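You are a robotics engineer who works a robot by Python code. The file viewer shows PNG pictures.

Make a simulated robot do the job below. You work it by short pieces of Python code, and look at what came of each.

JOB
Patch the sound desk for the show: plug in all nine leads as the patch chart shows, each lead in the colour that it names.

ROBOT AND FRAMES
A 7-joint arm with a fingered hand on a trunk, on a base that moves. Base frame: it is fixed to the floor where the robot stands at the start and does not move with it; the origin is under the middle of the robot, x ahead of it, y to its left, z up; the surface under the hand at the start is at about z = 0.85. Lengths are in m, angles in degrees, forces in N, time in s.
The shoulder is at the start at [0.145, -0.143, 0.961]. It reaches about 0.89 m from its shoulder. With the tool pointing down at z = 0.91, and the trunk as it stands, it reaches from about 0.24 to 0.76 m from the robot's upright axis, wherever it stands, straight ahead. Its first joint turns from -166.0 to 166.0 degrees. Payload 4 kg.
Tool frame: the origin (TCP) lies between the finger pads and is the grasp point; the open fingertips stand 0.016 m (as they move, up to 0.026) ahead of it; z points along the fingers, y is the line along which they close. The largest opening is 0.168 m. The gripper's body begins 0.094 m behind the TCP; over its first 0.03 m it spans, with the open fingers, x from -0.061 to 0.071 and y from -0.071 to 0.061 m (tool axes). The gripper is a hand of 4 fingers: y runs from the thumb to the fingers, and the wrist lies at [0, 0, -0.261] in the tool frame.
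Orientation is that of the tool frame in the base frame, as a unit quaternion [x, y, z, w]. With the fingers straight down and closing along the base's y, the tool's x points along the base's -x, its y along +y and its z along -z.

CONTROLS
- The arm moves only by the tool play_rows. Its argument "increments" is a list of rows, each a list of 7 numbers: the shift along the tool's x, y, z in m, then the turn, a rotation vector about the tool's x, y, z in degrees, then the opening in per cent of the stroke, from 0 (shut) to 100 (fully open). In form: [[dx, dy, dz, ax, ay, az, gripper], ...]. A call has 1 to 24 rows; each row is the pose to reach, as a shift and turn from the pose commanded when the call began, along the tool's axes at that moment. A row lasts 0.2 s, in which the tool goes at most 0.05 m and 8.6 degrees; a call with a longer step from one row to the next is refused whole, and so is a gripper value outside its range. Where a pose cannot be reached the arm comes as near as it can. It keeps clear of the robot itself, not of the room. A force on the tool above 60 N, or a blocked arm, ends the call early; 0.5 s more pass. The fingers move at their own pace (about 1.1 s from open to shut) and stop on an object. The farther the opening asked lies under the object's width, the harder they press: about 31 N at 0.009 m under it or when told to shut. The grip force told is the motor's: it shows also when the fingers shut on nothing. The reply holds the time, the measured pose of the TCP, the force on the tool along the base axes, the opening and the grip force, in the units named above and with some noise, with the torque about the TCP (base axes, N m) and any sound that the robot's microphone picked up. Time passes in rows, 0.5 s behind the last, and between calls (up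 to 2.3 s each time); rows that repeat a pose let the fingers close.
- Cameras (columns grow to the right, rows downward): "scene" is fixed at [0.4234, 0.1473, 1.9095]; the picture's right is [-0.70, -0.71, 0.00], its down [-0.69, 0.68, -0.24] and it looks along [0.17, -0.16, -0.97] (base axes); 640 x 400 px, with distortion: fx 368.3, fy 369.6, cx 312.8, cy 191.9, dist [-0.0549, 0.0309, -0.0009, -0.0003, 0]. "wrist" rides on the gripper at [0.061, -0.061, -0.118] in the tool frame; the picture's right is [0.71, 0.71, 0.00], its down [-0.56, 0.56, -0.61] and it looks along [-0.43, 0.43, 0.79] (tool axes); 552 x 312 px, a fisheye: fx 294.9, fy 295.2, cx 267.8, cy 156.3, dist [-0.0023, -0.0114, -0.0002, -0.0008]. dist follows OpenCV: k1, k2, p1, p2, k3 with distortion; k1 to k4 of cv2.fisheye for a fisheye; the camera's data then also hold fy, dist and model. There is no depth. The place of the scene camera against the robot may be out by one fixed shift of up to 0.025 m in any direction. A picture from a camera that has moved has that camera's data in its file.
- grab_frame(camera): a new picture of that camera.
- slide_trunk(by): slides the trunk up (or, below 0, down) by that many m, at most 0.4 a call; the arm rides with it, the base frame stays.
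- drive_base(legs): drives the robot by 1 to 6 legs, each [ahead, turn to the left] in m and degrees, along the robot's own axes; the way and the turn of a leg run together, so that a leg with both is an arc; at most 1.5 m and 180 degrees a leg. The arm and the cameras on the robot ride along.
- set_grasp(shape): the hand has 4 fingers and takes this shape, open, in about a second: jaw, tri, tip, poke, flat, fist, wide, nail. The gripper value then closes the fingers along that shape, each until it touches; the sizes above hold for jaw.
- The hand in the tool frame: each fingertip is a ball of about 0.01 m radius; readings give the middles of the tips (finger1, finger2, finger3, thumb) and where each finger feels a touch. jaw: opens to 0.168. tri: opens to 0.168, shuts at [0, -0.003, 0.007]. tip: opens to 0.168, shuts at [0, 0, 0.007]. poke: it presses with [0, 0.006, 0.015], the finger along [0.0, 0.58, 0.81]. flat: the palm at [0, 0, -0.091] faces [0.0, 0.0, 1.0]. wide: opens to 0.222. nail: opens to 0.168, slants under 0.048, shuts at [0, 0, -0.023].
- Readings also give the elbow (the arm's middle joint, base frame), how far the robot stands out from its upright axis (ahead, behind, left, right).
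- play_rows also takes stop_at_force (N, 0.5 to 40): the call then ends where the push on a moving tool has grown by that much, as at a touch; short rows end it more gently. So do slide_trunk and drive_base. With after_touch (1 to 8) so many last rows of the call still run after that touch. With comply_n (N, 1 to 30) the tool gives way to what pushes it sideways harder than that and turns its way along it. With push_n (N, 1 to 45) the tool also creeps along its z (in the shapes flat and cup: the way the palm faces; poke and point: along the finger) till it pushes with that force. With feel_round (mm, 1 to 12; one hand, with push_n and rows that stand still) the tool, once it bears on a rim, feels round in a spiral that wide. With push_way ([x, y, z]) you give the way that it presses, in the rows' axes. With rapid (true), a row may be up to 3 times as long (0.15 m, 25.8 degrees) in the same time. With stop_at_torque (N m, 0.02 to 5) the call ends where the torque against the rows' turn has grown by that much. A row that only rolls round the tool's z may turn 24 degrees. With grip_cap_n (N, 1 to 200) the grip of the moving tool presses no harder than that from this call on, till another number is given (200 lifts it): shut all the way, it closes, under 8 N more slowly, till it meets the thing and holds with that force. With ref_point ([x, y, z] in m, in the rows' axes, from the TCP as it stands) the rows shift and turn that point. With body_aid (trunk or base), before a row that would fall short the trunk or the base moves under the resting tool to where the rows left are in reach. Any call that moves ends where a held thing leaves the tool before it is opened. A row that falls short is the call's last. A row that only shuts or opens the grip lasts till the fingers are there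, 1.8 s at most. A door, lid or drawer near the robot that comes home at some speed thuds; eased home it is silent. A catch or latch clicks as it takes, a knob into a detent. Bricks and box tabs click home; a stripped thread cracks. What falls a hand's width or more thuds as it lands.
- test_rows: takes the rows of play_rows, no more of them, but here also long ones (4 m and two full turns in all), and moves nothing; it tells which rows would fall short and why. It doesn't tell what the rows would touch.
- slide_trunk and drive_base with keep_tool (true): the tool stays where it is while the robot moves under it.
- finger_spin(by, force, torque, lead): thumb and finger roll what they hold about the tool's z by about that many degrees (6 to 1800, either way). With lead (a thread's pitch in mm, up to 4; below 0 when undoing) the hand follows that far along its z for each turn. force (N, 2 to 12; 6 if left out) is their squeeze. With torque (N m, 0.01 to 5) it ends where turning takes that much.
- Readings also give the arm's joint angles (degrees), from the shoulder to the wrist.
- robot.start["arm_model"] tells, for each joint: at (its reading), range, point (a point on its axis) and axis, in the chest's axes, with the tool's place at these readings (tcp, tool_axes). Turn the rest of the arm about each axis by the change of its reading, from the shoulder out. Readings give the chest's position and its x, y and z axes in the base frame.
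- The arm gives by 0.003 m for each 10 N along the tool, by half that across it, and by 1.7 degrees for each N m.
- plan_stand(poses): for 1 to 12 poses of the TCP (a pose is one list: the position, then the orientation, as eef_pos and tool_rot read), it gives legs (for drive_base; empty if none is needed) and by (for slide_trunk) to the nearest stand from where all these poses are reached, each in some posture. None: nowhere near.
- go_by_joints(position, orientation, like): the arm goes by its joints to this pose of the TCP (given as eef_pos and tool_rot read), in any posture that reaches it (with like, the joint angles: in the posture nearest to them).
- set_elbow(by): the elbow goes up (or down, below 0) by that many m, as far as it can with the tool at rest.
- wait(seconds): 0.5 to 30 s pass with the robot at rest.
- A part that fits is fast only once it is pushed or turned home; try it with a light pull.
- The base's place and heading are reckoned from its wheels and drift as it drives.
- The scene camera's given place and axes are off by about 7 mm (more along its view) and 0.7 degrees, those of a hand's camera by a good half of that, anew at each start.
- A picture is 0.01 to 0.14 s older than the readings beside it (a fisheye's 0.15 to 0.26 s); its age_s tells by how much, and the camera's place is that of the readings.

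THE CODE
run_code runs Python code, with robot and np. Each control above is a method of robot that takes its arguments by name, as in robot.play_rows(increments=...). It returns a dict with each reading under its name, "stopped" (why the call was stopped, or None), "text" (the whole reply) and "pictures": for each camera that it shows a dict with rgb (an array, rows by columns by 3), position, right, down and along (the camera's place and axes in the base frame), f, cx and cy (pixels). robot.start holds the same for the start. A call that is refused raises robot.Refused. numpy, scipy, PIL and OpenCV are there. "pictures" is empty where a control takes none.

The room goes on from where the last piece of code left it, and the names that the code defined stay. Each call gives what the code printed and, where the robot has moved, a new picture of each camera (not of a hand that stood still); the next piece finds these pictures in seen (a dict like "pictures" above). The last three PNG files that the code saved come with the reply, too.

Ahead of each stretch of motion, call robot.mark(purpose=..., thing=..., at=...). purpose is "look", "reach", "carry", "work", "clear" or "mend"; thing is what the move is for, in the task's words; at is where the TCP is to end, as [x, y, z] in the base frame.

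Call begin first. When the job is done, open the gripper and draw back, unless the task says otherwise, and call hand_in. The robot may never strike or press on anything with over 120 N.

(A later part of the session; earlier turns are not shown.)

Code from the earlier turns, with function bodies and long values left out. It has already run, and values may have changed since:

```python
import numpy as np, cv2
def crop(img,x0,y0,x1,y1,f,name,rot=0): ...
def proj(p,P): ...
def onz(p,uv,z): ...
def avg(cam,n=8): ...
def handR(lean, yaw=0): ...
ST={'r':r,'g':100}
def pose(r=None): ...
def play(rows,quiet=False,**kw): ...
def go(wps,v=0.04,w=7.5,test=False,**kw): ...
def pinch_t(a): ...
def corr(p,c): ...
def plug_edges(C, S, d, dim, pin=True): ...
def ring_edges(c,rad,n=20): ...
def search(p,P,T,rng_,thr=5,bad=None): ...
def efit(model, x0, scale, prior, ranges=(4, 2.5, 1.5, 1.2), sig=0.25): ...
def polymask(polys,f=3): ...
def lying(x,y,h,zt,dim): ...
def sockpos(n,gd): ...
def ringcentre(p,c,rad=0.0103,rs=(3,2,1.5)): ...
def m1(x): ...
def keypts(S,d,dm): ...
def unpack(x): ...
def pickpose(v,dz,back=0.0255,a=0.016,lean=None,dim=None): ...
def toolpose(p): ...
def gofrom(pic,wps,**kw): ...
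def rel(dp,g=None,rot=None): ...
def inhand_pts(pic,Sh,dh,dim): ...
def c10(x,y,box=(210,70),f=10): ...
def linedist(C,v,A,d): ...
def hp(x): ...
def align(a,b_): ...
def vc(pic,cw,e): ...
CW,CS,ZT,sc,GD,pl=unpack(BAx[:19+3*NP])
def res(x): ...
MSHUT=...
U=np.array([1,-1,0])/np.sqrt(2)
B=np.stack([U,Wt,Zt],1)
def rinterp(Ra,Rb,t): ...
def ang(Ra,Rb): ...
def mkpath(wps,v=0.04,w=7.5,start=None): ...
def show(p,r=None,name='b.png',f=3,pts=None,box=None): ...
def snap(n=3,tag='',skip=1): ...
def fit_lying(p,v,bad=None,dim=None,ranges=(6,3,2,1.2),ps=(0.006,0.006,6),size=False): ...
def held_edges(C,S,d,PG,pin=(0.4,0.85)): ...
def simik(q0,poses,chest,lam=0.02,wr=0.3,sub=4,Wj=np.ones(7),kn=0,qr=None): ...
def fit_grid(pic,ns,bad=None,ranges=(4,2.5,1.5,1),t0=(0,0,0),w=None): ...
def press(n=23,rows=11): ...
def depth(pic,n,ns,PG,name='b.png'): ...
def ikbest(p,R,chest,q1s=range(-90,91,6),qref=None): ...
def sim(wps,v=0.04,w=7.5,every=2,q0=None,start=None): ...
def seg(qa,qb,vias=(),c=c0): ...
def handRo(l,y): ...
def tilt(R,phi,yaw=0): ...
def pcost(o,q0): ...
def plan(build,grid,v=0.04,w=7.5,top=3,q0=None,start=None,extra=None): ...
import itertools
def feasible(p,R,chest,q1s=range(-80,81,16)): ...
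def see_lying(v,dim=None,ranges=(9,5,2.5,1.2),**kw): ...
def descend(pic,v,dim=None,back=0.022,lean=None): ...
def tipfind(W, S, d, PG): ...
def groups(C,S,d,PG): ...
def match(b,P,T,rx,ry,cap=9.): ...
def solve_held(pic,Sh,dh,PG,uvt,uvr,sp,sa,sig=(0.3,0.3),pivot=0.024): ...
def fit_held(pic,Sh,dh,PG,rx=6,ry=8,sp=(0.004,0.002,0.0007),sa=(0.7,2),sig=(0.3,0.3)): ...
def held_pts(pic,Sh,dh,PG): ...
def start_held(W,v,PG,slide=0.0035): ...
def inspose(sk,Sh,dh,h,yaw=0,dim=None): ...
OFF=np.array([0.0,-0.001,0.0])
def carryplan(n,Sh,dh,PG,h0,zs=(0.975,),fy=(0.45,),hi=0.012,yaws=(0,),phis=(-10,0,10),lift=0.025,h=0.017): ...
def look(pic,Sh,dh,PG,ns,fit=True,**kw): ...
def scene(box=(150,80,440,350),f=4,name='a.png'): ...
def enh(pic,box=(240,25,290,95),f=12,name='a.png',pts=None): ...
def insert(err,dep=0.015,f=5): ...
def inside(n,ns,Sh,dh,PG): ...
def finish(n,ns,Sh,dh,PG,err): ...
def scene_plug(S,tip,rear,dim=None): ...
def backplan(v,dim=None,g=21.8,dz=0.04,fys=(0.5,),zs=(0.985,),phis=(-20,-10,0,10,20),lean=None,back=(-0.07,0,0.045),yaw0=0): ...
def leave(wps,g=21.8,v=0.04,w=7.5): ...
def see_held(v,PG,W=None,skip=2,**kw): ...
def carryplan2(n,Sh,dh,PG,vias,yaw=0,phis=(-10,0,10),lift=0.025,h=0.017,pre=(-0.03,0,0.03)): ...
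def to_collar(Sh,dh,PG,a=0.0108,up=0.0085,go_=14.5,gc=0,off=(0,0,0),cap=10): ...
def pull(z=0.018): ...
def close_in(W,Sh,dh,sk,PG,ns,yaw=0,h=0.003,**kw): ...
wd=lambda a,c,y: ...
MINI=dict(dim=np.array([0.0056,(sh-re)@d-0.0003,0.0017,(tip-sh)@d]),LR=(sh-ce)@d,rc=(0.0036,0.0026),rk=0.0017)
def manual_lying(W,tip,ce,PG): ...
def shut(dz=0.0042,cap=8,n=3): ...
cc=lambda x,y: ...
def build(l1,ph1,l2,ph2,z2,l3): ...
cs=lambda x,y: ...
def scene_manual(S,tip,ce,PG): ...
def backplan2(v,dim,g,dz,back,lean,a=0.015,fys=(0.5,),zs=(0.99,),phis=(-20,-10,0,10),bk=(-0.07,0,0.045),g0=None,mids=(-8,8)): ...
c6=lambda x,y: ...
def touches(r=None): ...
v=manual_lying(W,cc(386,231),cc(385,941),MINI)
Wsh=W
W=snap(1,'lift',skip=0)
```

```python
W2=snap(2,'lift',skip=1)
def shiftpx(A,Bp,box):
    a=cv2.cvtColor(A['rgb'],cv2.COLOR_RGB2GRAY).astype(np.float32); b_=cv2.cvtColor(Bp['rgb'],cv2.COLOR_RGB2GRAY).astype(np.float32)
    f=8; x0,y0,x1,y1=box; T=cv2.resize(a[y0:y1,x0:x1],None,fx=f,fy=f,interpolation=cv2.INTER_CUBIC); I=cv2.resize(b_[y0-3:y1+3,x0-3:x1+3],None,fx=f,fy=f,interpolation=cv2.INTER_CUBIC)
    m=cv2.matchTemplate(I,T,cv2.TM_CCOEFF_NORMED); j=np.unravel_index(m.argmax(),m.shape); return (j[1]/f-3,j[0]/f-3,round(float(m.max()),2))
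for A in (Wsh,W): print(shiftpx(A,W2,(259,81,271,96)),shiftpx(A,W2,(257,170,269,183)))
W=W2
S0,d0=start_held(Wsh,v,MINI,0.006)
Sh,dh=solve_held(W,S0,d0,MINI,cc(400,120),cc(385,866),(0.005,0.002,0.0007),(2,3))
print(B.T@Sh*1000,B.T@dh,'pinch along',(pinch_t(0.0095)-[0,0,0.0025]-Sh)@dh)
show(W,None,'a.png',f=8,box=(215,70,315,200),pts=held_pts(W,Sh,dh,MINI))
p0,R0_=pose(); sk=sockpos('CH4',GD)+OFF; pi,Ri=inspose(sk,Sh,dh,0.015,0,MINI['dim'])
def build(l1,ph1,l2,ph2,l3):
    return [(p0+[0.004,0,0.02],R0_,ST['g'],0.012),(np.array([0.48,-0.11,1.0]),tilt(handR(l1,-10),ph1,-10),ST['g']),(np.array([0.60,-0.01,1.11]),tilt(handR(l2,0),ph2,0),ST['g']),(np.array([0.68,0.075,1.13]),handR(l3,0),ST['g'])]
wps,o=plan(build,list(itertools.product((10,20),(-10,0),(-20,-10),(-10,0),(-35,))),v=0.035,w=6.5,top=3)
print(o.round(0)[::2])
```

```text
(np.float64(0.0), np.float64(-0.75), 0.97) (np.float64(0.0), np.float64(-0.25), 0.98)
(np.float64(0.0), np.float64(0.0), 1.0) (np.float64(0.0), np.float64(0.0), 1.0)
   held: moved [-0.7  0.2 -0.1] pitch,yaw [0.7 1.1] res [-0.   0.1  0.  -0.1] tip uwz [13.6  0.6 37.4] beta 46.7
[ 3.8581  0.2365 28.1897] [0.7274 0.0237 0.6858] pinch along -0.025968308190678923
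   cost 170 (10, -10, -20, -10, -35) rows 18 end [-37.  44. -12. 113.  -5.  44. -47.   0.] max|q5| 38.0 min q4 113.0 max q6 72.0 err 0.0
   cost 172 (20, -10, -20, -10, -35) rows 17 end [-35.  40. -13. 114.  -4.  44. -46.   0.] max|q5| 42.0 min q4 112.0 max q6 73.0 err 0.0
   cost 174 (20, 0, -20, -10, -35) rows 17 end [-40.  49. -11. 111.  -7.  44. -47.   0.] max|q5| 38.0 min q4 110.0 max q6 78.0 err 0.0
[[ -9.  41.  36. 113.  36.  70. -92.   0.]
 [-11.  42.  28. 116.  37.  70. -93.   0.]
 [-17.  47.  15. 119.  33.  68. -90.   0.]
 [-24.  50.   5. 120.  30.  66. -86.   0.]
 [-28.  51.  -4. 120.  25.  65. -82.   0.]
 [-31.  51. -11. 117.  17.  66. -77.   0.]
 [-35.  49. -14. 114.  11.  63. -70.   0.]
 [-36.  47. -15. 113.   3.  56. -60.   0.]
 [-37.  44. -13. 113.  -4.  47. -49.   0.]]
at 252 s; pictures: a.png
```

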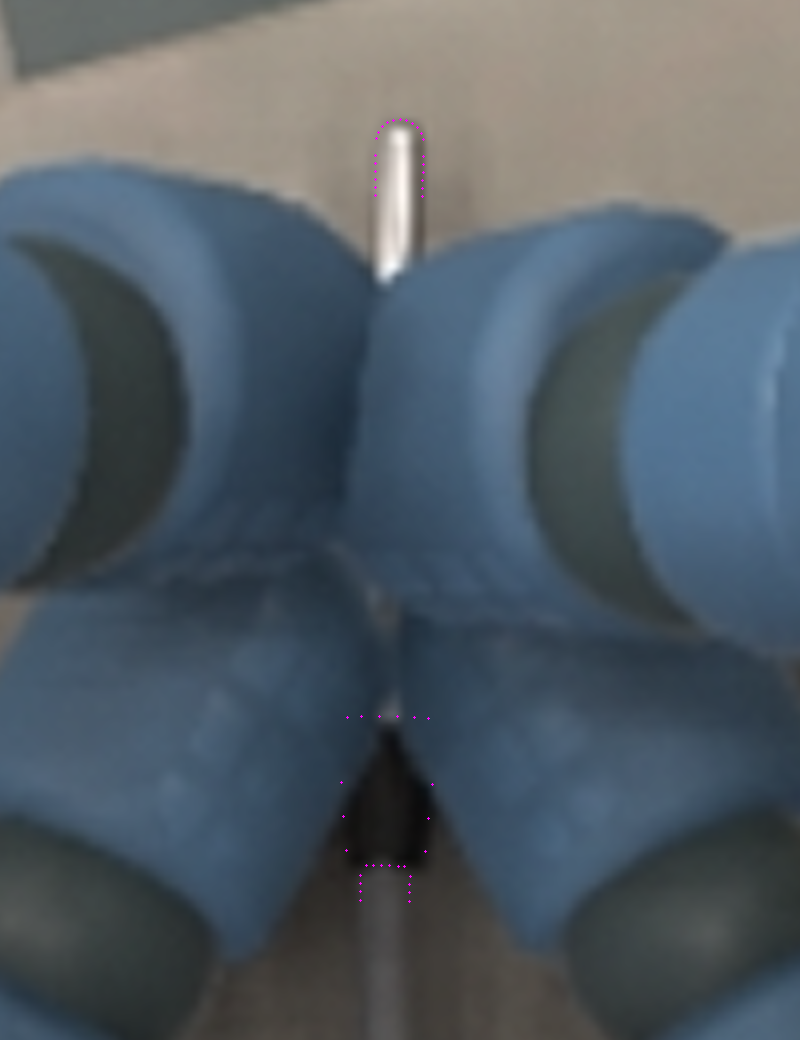

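```python
robot.mark(purpose='carry',thing='grey lead, first plug to mixer CH 4',at=[float(x) for x in pi])
r=go(wps,v=0.035,w=6.5); touches()
W=snap(1,'mid',skip=0)
show(W,None,'b.png',f=8,box=(215,70,315,200),pts=held_pts(W,Sh,dh,MINI))
S=scene()
```

```text
t 256.0 stop: None | p [0.6802, 0.0767, 1.1311] F [-0.5, -0.2, -0.8] T [-0.01, 0.0, -0.01] gap 0.0192 gf 11.8 q [-36.6, 42.8, -12.0, 112.9, -4.9, 44.4, -46.7] chest z 1.0997
    touch: [-, [-0.0044, 0.0123, 0.01], [-0.0135, 0.005, 0.0124], -]
    joints allow a turn about the tool's z of: [220.0, -120.0]
   tips uwz [[5.6, 5.9, 1.7], [-9.0, 9.7, 4.8], [-9.5, -9.5, 4.0], [8.5, -8.6, 3.0]] ball h [276.9 282.7 283.6 274.2] a_eff 9.6 
   touch offsets [(1, [5.3, -4.1, -2.7], 'theta', 22), (2, [7.8, 3.5, -4.8], 'theta', 30)]
at 256 s; pictures: scene, wrist, b.png, a.png
```

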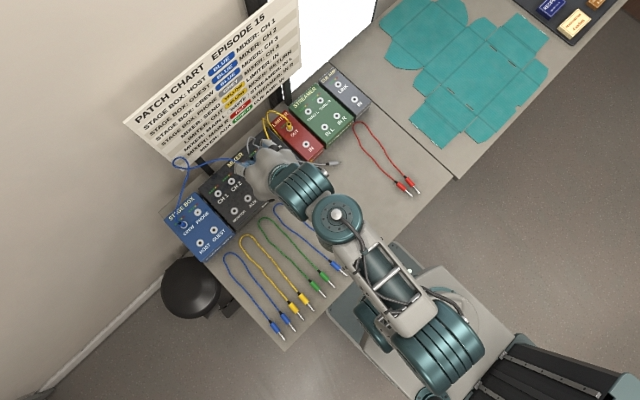

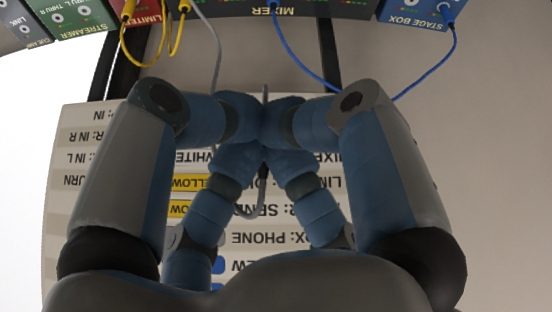

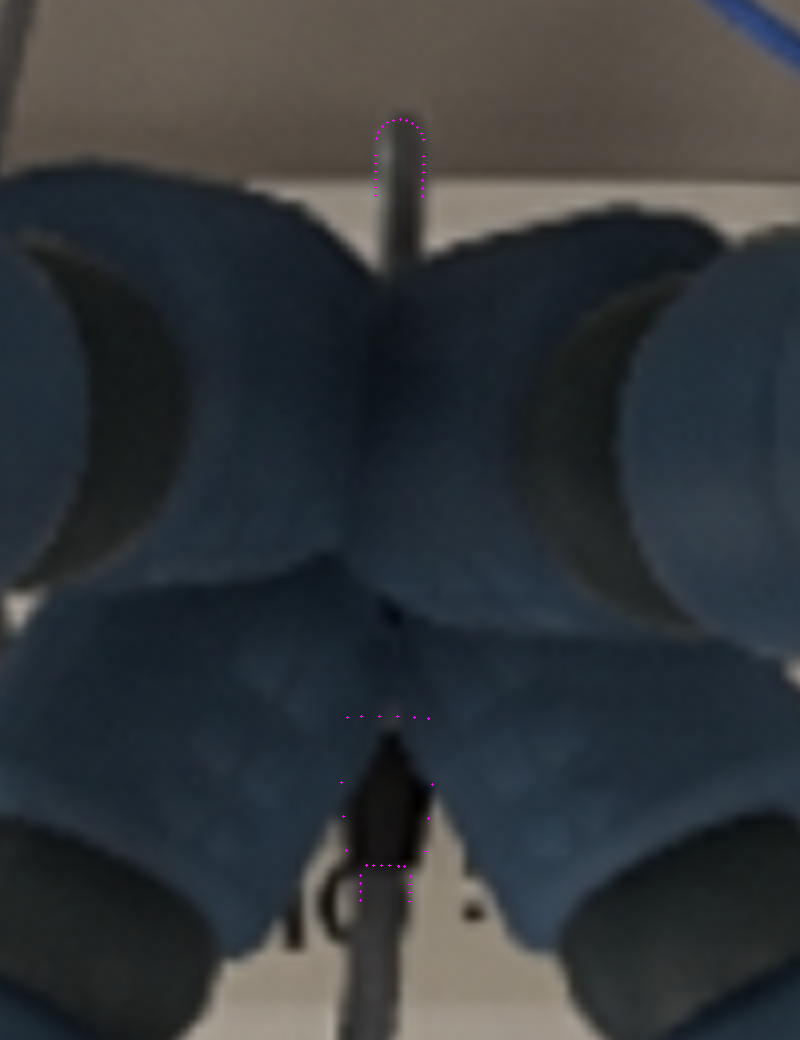

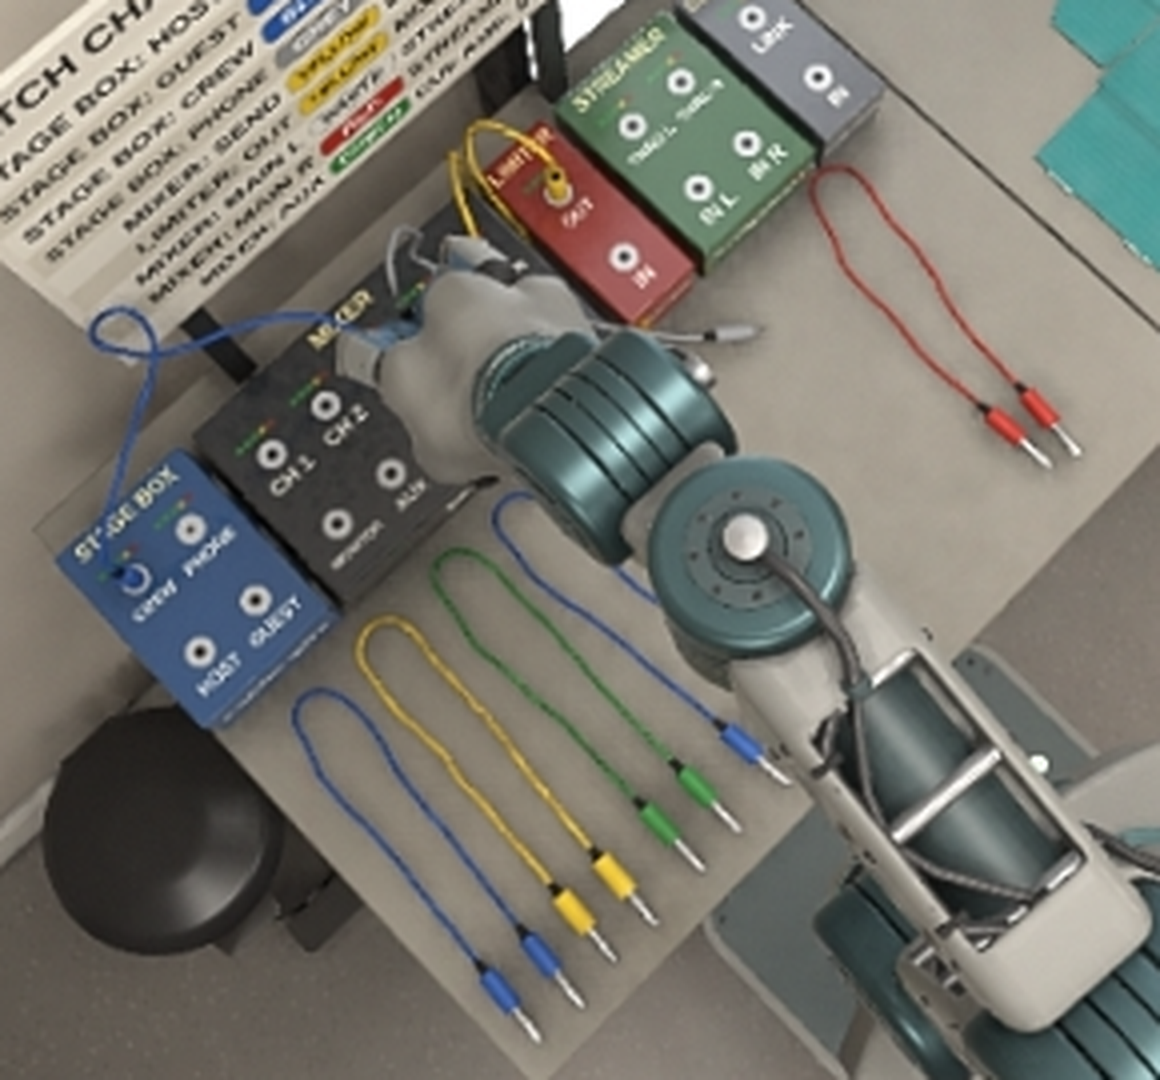

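```python
S=avg('scene',3); crop(S['rgb'],235,115,355,195,10,'a.png')
s_=corr(S,CS); c4=lambda x,y:c10(x,y,(150,80),4)
for z in (0.002,0.02,0.04): print(z,onz(s_,[c4(768,330),c4(705,337)],ZT+z).round(3).tolist())
print(np.round(pi,3))
```

```text
0.002 [[0.604, -0.138, 0.852], [0.633, -0.101, 0.852]]
0.02 [[0.601, -0.133, 0.87], [0.63, -0.097, 0.87]]
0.04 [[0.598, -0.128, 0.89], [0.626, -0.092, 0.89]]
[0.756 0.035 0.954]
at 256 s; pictures: a.png
```

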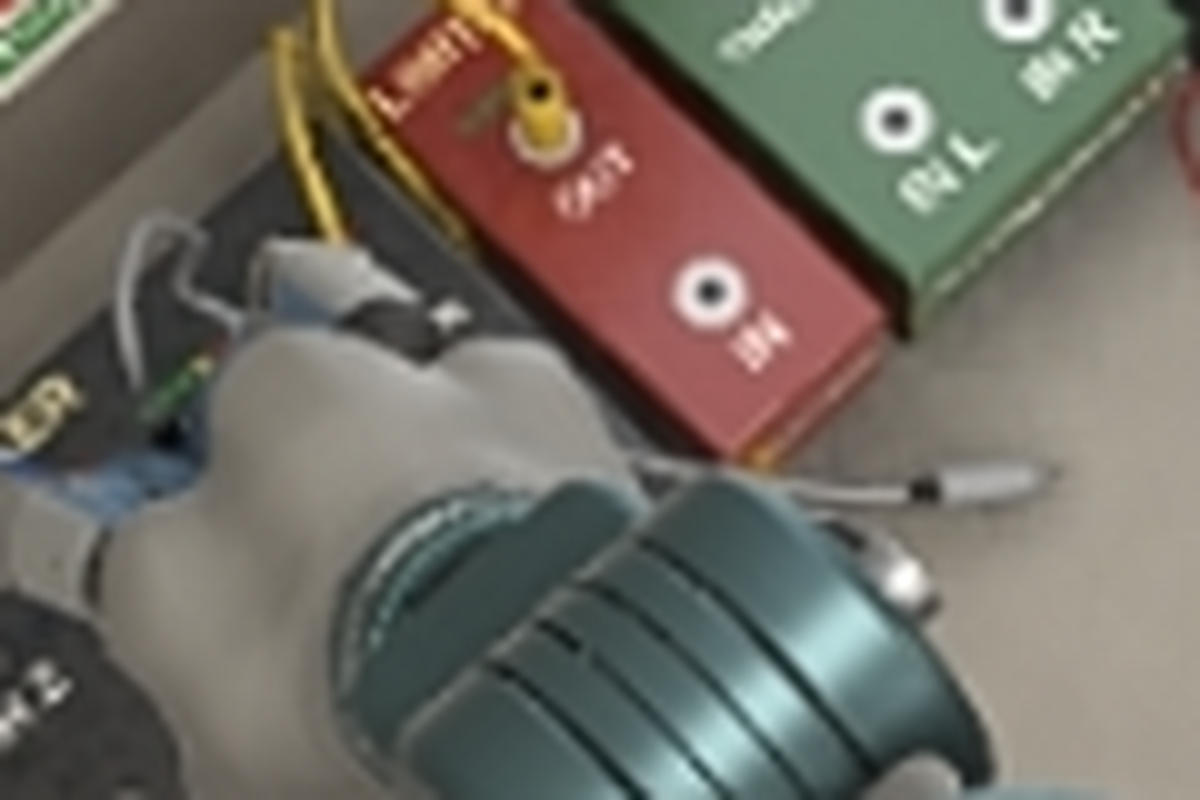

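```python
g=ST['g']
wps=[(pi+[-0.035,0.012,0.09],handR(-42,0),g),(pi,Ri,g,0.022)]
print(sim(wps) if False else simik(np.array(ST['r']['joint angles']),mkpath(wps,0.03,6.5),np.array(ST['r']['chest position']),sub=2).round(0)[::2])
r=go(wps,v=0.03,w=6.5); touches()
W=snap(2,'over',skip=1)
print(shiftpx(W2,W,(259,81,271,96)),shiftpx(W2,W,(257,170,269,183)))
Sh,dh,sk,err=look(W,Sh,dh,MINI,['CH4','MAINR','SEND','MAINL','CH2'],fit=False)
enh(W,box=(235,45,295,115),pts=held_pts(W,Sh,dh,MINI),name='c.png')
S=scene()
```

```text
[[-36.  43. -11. 115.  -5.  40. -47.   0.]
 [-34.  44.  -6. 123.  -7.  23. -50.   0.]
 [-33.  44.   1. 127.  -7.   9. -52.   0.]
 [-33.  44.   9. 129.  -7.  -3. -54.   0.]
 [-32.  43.  15. 129.  -7. -10. -55.   0.]]
t 258.7 stop: None | p [0.7584, 0.0343, 0.9517] F [0.1, -0.2, -0.6] T [-0.01, 0.01, -0.01] gap 0.0192 gf 11.8 q [-30.8, 41.5, 15.0, 129.6, -6.9, -10.8, -54.8] chest z 1.0997
    touch: [-, [-0.0042, 0.0116, 0.0092], [-0.0125, 0.0049, 0.012], -]
    joints allow a turn about the tool's z of: [230.0, -130.0]
   tips uwz [[5.6, 5.9, 1.7], [-9.0, 9.7, 4.8], [-9.5, -9.5, 4.0], [8.5, -8.6, 3.0]] ball h [ 96.7 105.1 106.5  94.1] a_eff 9.6 
   touch offsets [(1, [4.7, -4.5, -1.3], 'theta', 11), (2, [7.8, 4.0, -3.5], 'theta', 22)]
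(np.float64(-3.0), np.float64(3.0), 0.43) (np.float64(-0.25), np.float64(-0.25), 0.53)
   grid [ 0.5 -0.8  0.9] sd [0.08 0.04 0.05] [-0.01  0.07 -0.1 ] (87, 0.12) | tip-socket mm [-1.2 -1.3 12.5] axis [-0.    -0.001 -1.   ]
at 259 s; pictures: scene, wrist, b.png, c.png, a.png
```

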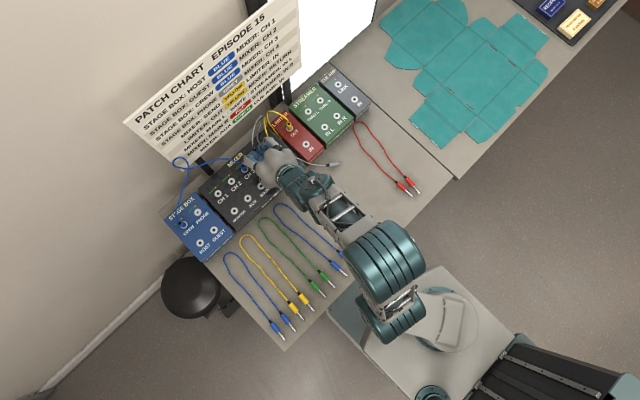

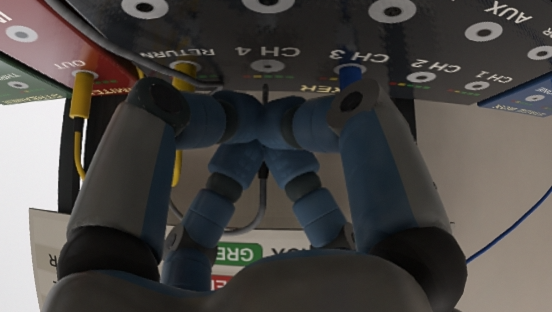

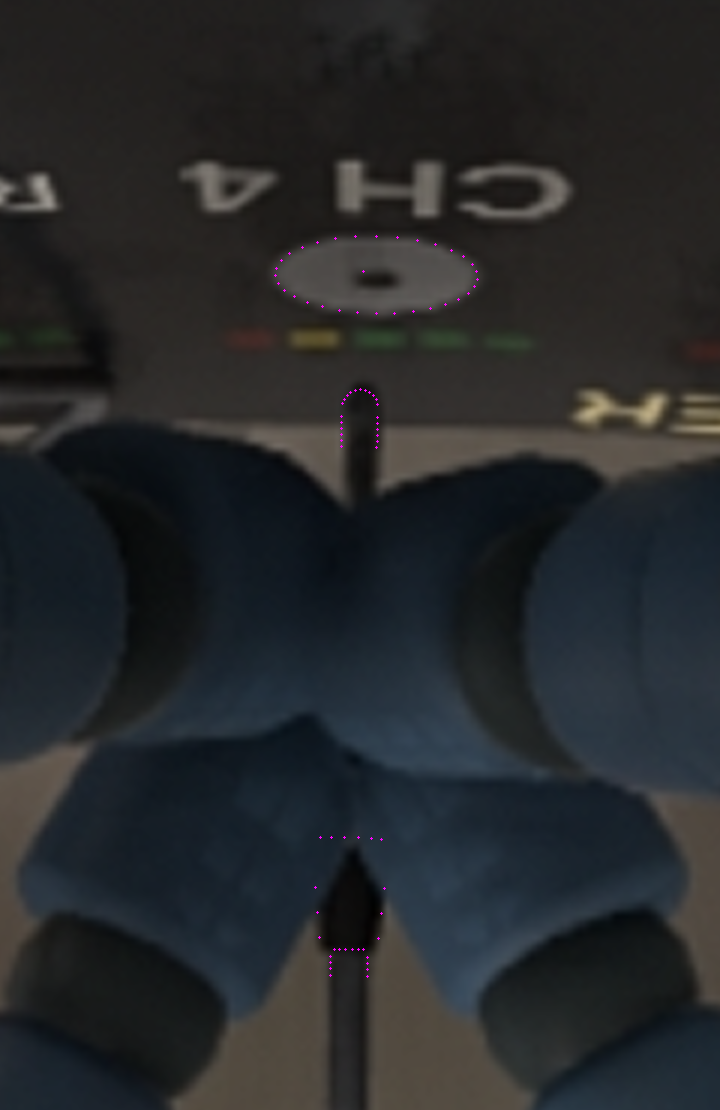

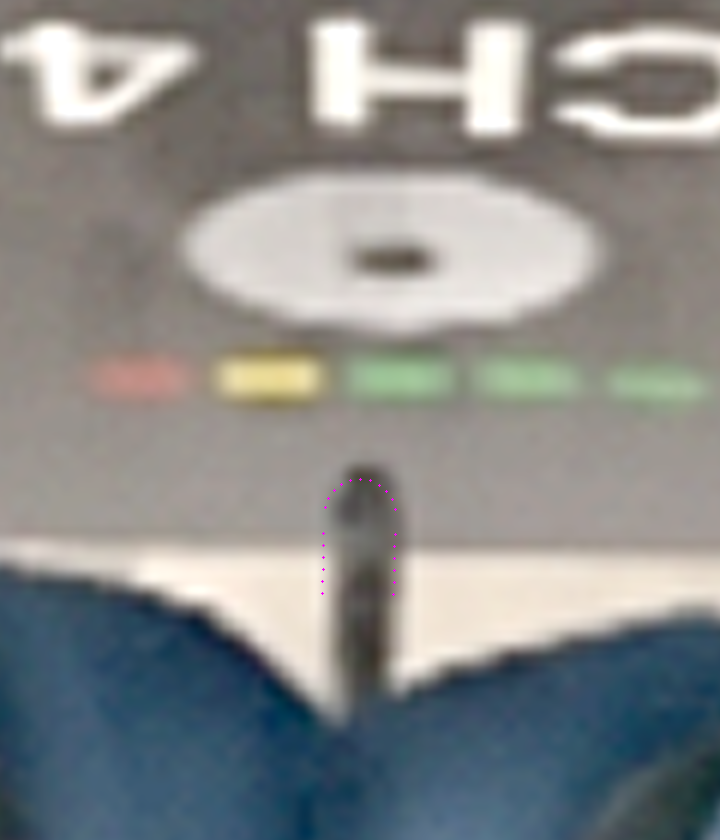

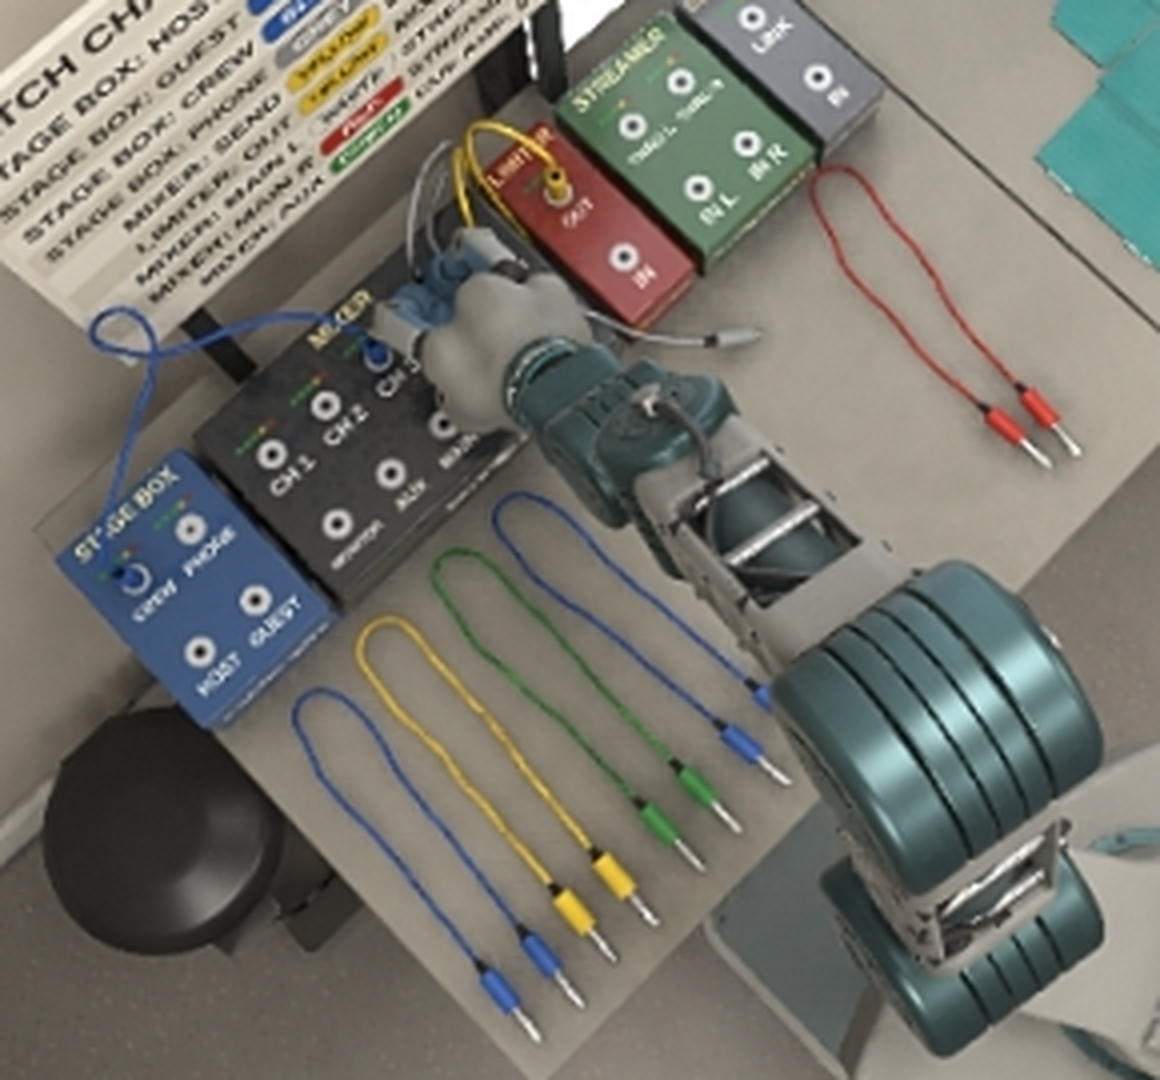

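```python
ce12=lambda x,y:c10(x,y,(235,45),12)
Sh,dh=solve_held(W,Sh,dh,MINI,ce12(366,468),c10(349,950,(205,20),6),(0.001,0.001,0.0005),(1.0,2))
robot.mark(purpose='work',thing='grey lead, first plug into mixer CH 4',at=[float(x) for x in pi-[0,0,0.028]])
p2,R2=inspose(sk,Sh,dh,0.002,0,MINI['dim']); r=gofrom(W,[(p2,R2,ST['g'])],v=0.006,stop_at_force=3)
W=snap(2,'near',skip=1); ns=['CH4','MAINR','SEND','MAINL','CH2']
Sh,dh,sk,err=look(W,Sh,dh,MINI,ns,fit=False)
enh(W,box=(240,60,290,110),f=18,pts=held_pts(W,Sh,dh,MINI),name='c.png')
```

```text
held: moved [ 0.1  0.1 -0.5] pitch,yaw [1.2 0.3] res [-0.   1.   0.  -0.9] tip uwz [14.5  0.8 36.5] beta 47.8
t 260.1 stop: None | p [0.7585, 0.0346, 0.9426] F [0.6, -1.2, -0.7] T [0.01, 0.03, 0.04] gap 0.0192 gf 12.0 q [-31.2, 41.6, 17.3, 130.4, -6.5, -15.3, -54.7] chest z 1.0997
    touch: [-, [-0.005, 0.0124, 0.0096], [-0.0135, 0.0045, 0.0121], -]
    joints allow a turn about the tool's z of: [230.0, -130.0]
   grid [ 0.4 -1.2  1.2] sd [0.06 0.04 0.04] [0.04 0.07 0.06] (111, 0.12) | tip-socket mm [ 0.  -0.3  2.2] axis [ 0.003  0.001 -1.   ]
at 260 s; pictures: scene, wrist, b.png, c.png
```

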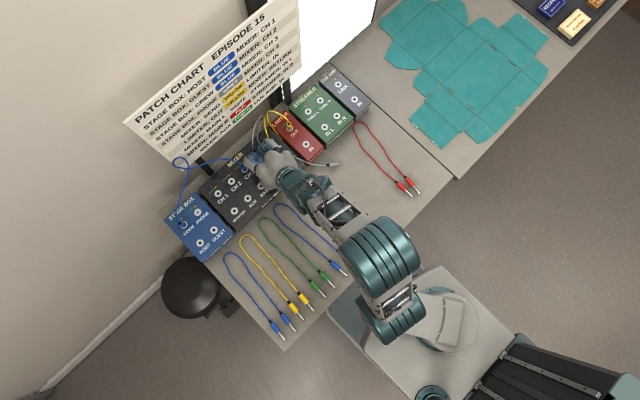

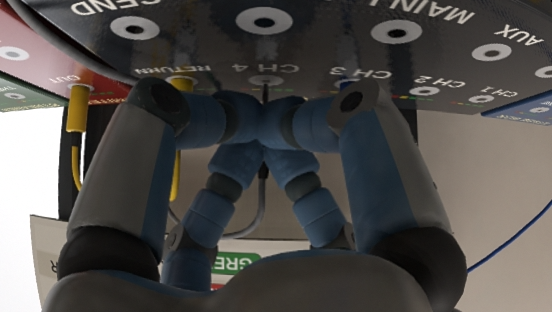

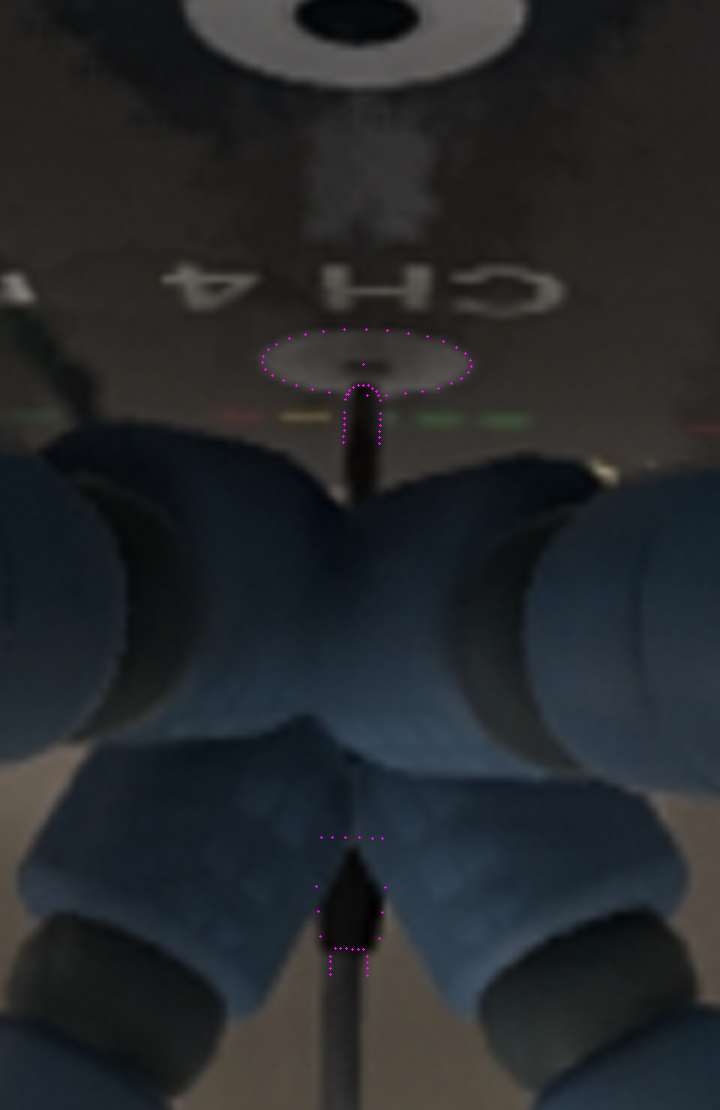

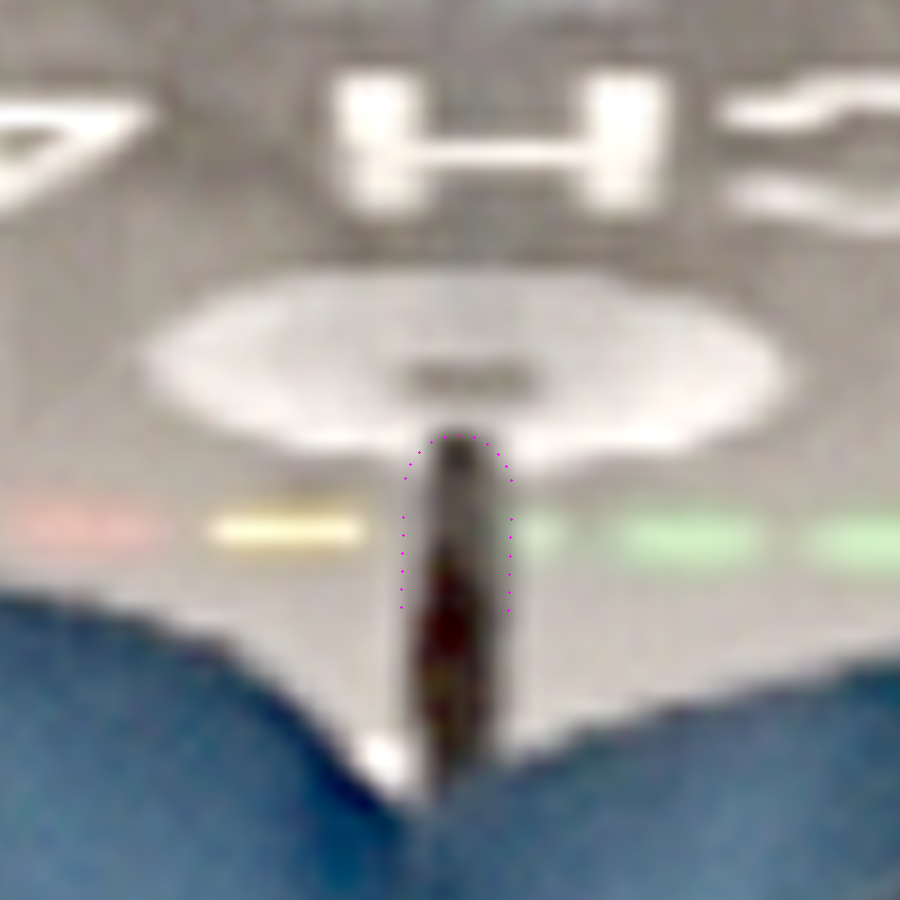

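```python
r=play([rel([0,0.0004,-z]) for z in (0.001,0.003,0.005,0.007,0.009,0.011,0.013)],stop_at_force=4); touches()
W=snap(2,'in',skip=0)
_,_,sk2,err=look(W,Sh,dh,MINI,['MAINR','SEND','MAINL','CH2'],fit=False)
p_,R_=toolpose(W); print('tip-socket',((p_+R_@(Sh+dh*0.0134)-(sk2-sockpos('MAINR',GD)+sockpos('CH4',GD)))*1000).round(1))
enh(W,box=(240,60,290,110),f=18,pts=held_pts(W,Sh,dh,MINI),name='c.png')
```

```text
t 262.0 stop: stopped in row 7: the force on the tool changed by as much as was asked; the commanded pose now lies on the row's line, as far along as the tool got | p [0.7605, 0.0351, 0.9354] F [-1.1, 0.3, -0.1] T [0.01, 0.03, 0.0] gap 0.0192 gf 12.1 q [-31.2, 41.3, 18.7, 130.4, -6.5, -17.0, -54.8] chest z 1.0996
    touch: [-, [-0.004, 0.0117, 0.0109], [-0.0128, 0.0058, 0.0122], -]
    joints allow a turn about the tool's z of: [230.0, -130.0]
    stopped in row 7: the force on the tool changed by as much as was asked; the commanded pose now lies on the row's line, as far along as the tool got
   tips uwz [[5.6, 5.9, 1.7], [-9.0, 9.7, 4.8], [-9.5, -9.5, 4.0], [8.5, -8.6, 3.0]] ball h [80.3 89.  90.5 77.8] a_eff 9.6 
   touch offsets [(1, [5.9, -4.4, -2.4], 'theta', 18), (2, [8.6, 4.4, -2.9], 'theta', 17)]
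   grid [ 0.8 -1.6 -1.1] sd [0.06 0.03 0.03] [-0.03  0.06  0.04] (90, 0.13) | tip-socket mm [69.3  0.  -4.1] axis [ 0.007 -0.002 -1.   ]
tip-socket [ 1.2 -0.  -4.1]
at 262 s; pictures: scene, wrist, b.png, c.png
```

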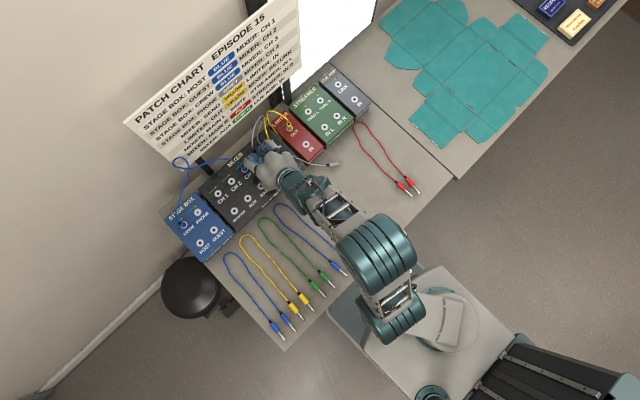

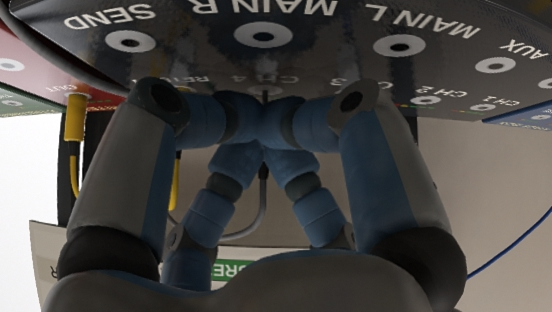

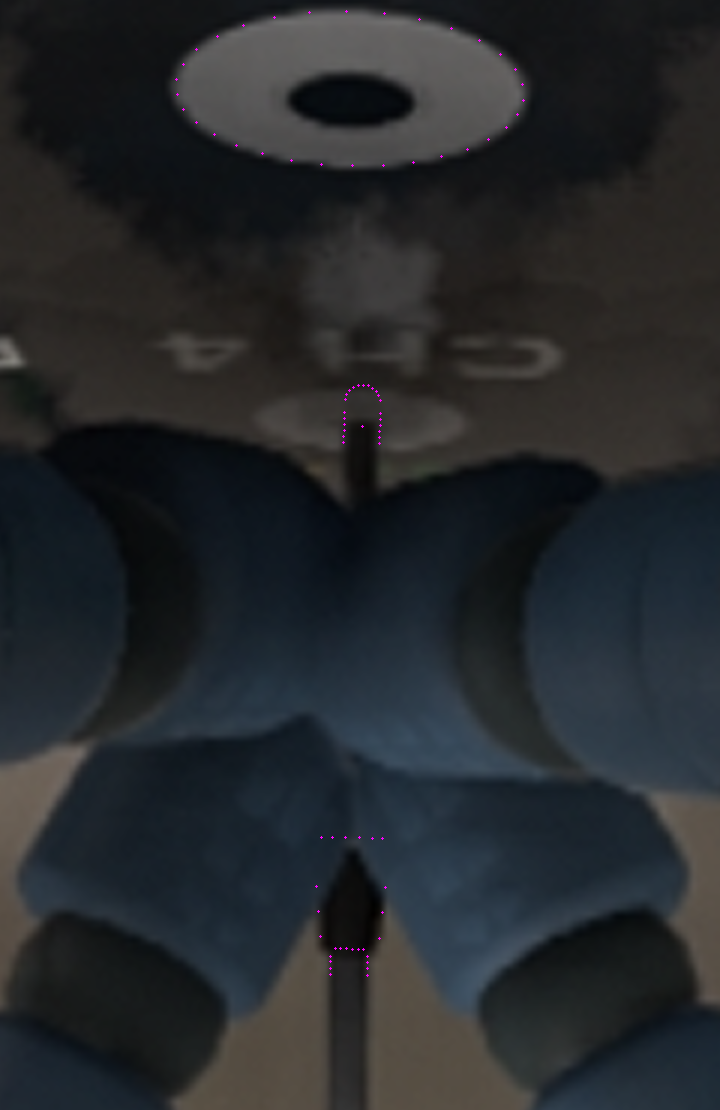

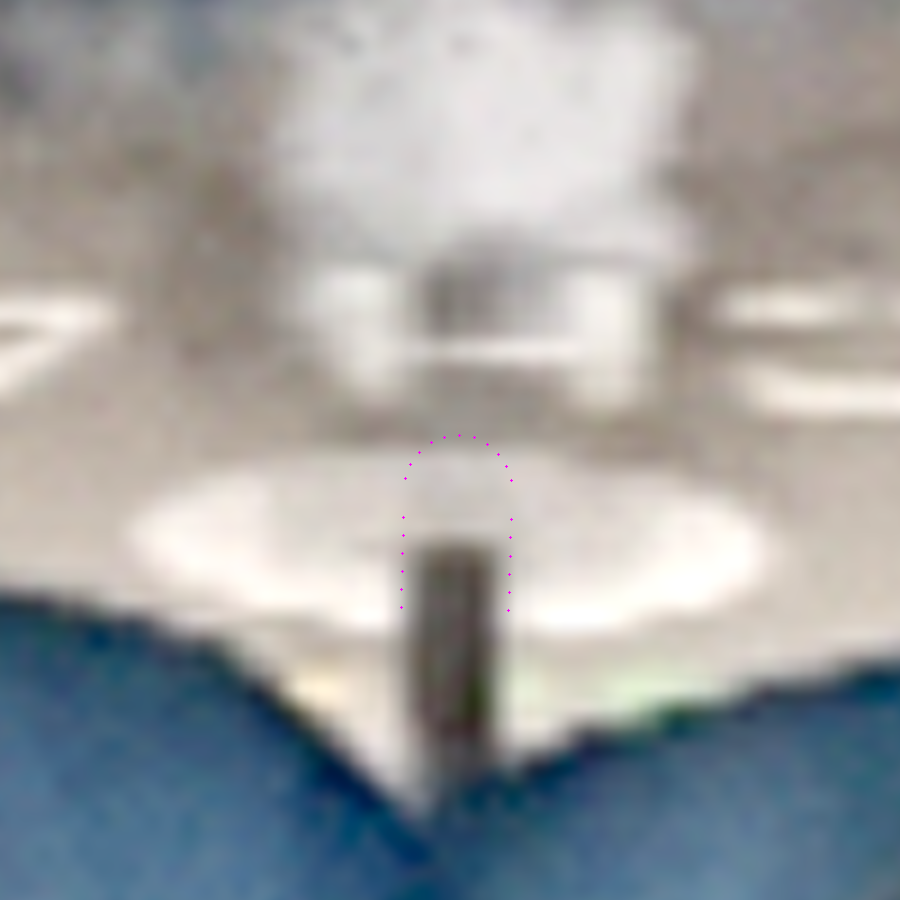

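```python
def chk(n,ns,Sh,dh,PG):
    W=snap(2,'in',skip=0); _,x,sd,q=fit_grid(W,ns,MSHUT,t0=OFF); p_,R_=toolpose(W); sk=sockpos(n,GD)+x[:3]
    print('   tip-socket (if unslid)',((p_+R_@(Sh+dh*PG['dim'][3])-sk)*1000).round(1),q)
    b=corr(W,CW); P=held_edges(b['position'],sk,np.array([0,0,-1.]),PG); k=np.isin(P[2],(1,3,4))
    enh(W,box=(220,70,310,200),f=8,pts=held_pts(W,Sh,dh,PG),name='a.png'); enh(W,box=(220,70,310,200),f=8,pts=proj(b,P[0][k]),name='b.png'); return W,sk
r=press(12,5); touches()
W,sk=chk('CH4',['MAINR','SEND','MAINL','CH2'],Sh,dh,MINI)
```

```text
t 263.4 stop: None | p [0.7613, 0.035, 0.9294] F [-0.9, 0.2, 8.0] T [0.0, -0.15, 0.01] gap 0.0192 gf 12.2 q [-31.0, 41.3, 20.3, 130.8, -6.8, -19.5, -55.1] chest z 1.1
    mean force: [-0.01, 0.24, 7.44]
    touch: [-, [-0.0052, 0.0118, 0.0125], [-0.0133, 0.0048, 0.013], -]
    joints allow a turn about the tool's z of: [230.0, -130.0]
   tips uwz [[5.6, 5.9, 1.7], [-9.0, 9.7, 4.8], [-9.5, -9.5, 4.0], [8.5, -8.6, 3.0]]
   tips uwz [[5.6, 5.9, 1.7], [-9.0, 9.7, 4.8], [-9.5, -9.5, 4.0], [8.5, -8.6, 3.0]] ball h [74.3 83.1 84.6 71.7] a_eff 9.6 
   touch offsets [(1, [7.8, -5.2, -2.6], 'theta', 16), (2, [9.0, 3.3, -3.5], 'theta', 20)]
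   tip-socket (if unslid) [ 2.3 -0.5 -8.8] (87, 0.13)
at 263 s; pictures: scene, wrist, a.png, b.png
```

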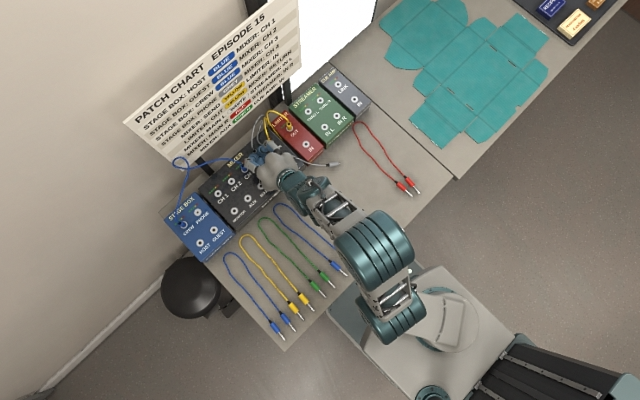

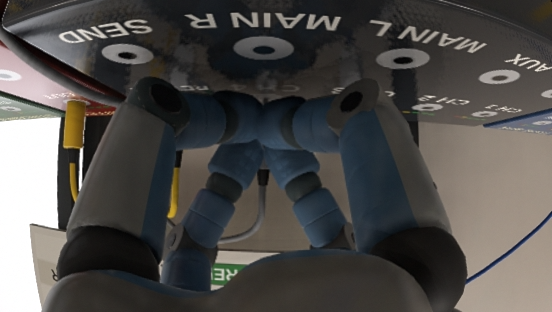

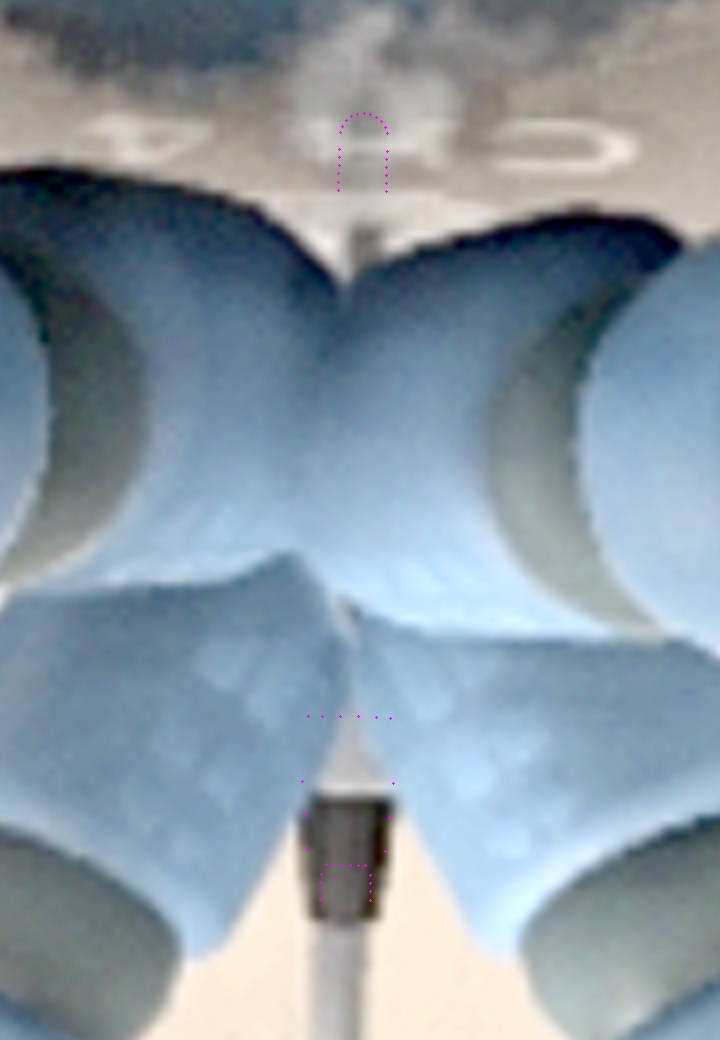

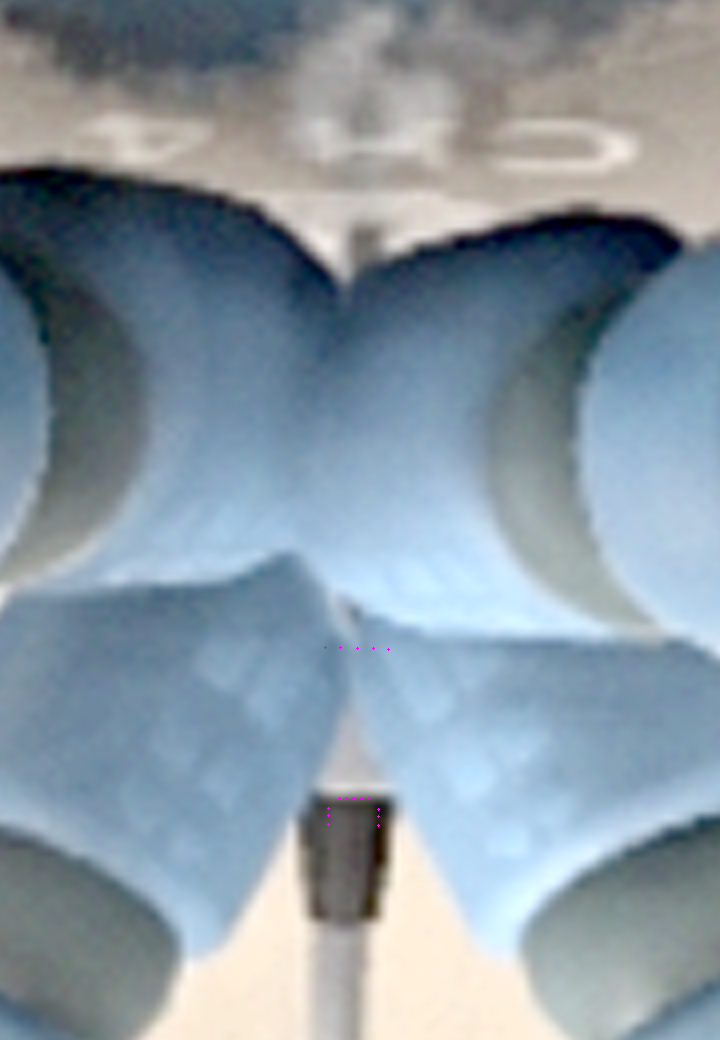

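```python
def to_collar_abs(W,sk,depth_,PG,dx=0.002,up=0.008,go_=13.5,cap=10):
    p_,R_=toolpose(W); fz=max(0,ST['r']['wrist_force'][2])
    tgt=sk+[dx,0,PG['dim'][3]-depth_+PG['dim'][1]+up]; D=tgt-(p_+R_@(-U*0.0103+np.array([0,0,0.006])))+[0,0,0.0003*fz]; print('   to collar',(D*1000).round(1))
    r=play([rel([0,0,0.0003*fz],go_),rel(D*[0.75,0.8,0.55],go_),rel(D,go_),rel(D,0)],grip_cap_n=cap); return r
r=to_collar_abs(W,sk,0.0047,MINI); touches()
W,sk=chk('CH4',['MAINR','SEND','MAINL','CH2'],Sh,dh,MINI)
```

```text
to collar [ 6.4  0.2 18.7]
t 266.3 stop: None | p [0.7666, 0.0362, 0.9444] F [-2.4, 0.0, 0.3] T [-0.01, 0.07, 0.01] gap 0.012 gf 10.2 q [-30.9, 40.5, 18.0, 128.6, -6.0, -14.3, -54.0] chest z 1.1
    touch: [[0.0084, -0.0019, 0.0081], [-0.0012, 0.0075, 0.0047], [-0.0086, 0.0005, 0.0063], [0.0021, -0.0078, 0.0087]]
    joints allow a turn about the tool's z of: [230.0, -130.0]
   tips uwz [[10.1, 10.1, 5.8], [-9.5, 9.9, 5.6], [-11.0, -10.4, 7.7], [10.0, -9.8, 5.8]] ball h [83.1 97.9 98.1 83.8] a_eff 10.2 
   touch offsets [(0, [3.6, -5.5, 0.7], 'theta', -6), (1, [-2.9, -5.5, -1.7], 'theta', 15), (2, [-4.0, 4.6, -2.6], 'theta', 23), (3, [4.2, 5.7, 0.2], 'theta', -1)]
   tip-socket (if unslid) [ 9.4 -1.   7.2] (23, 0.21)
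at 266 s; pictures: scene, wrist, a.png, b.png
```

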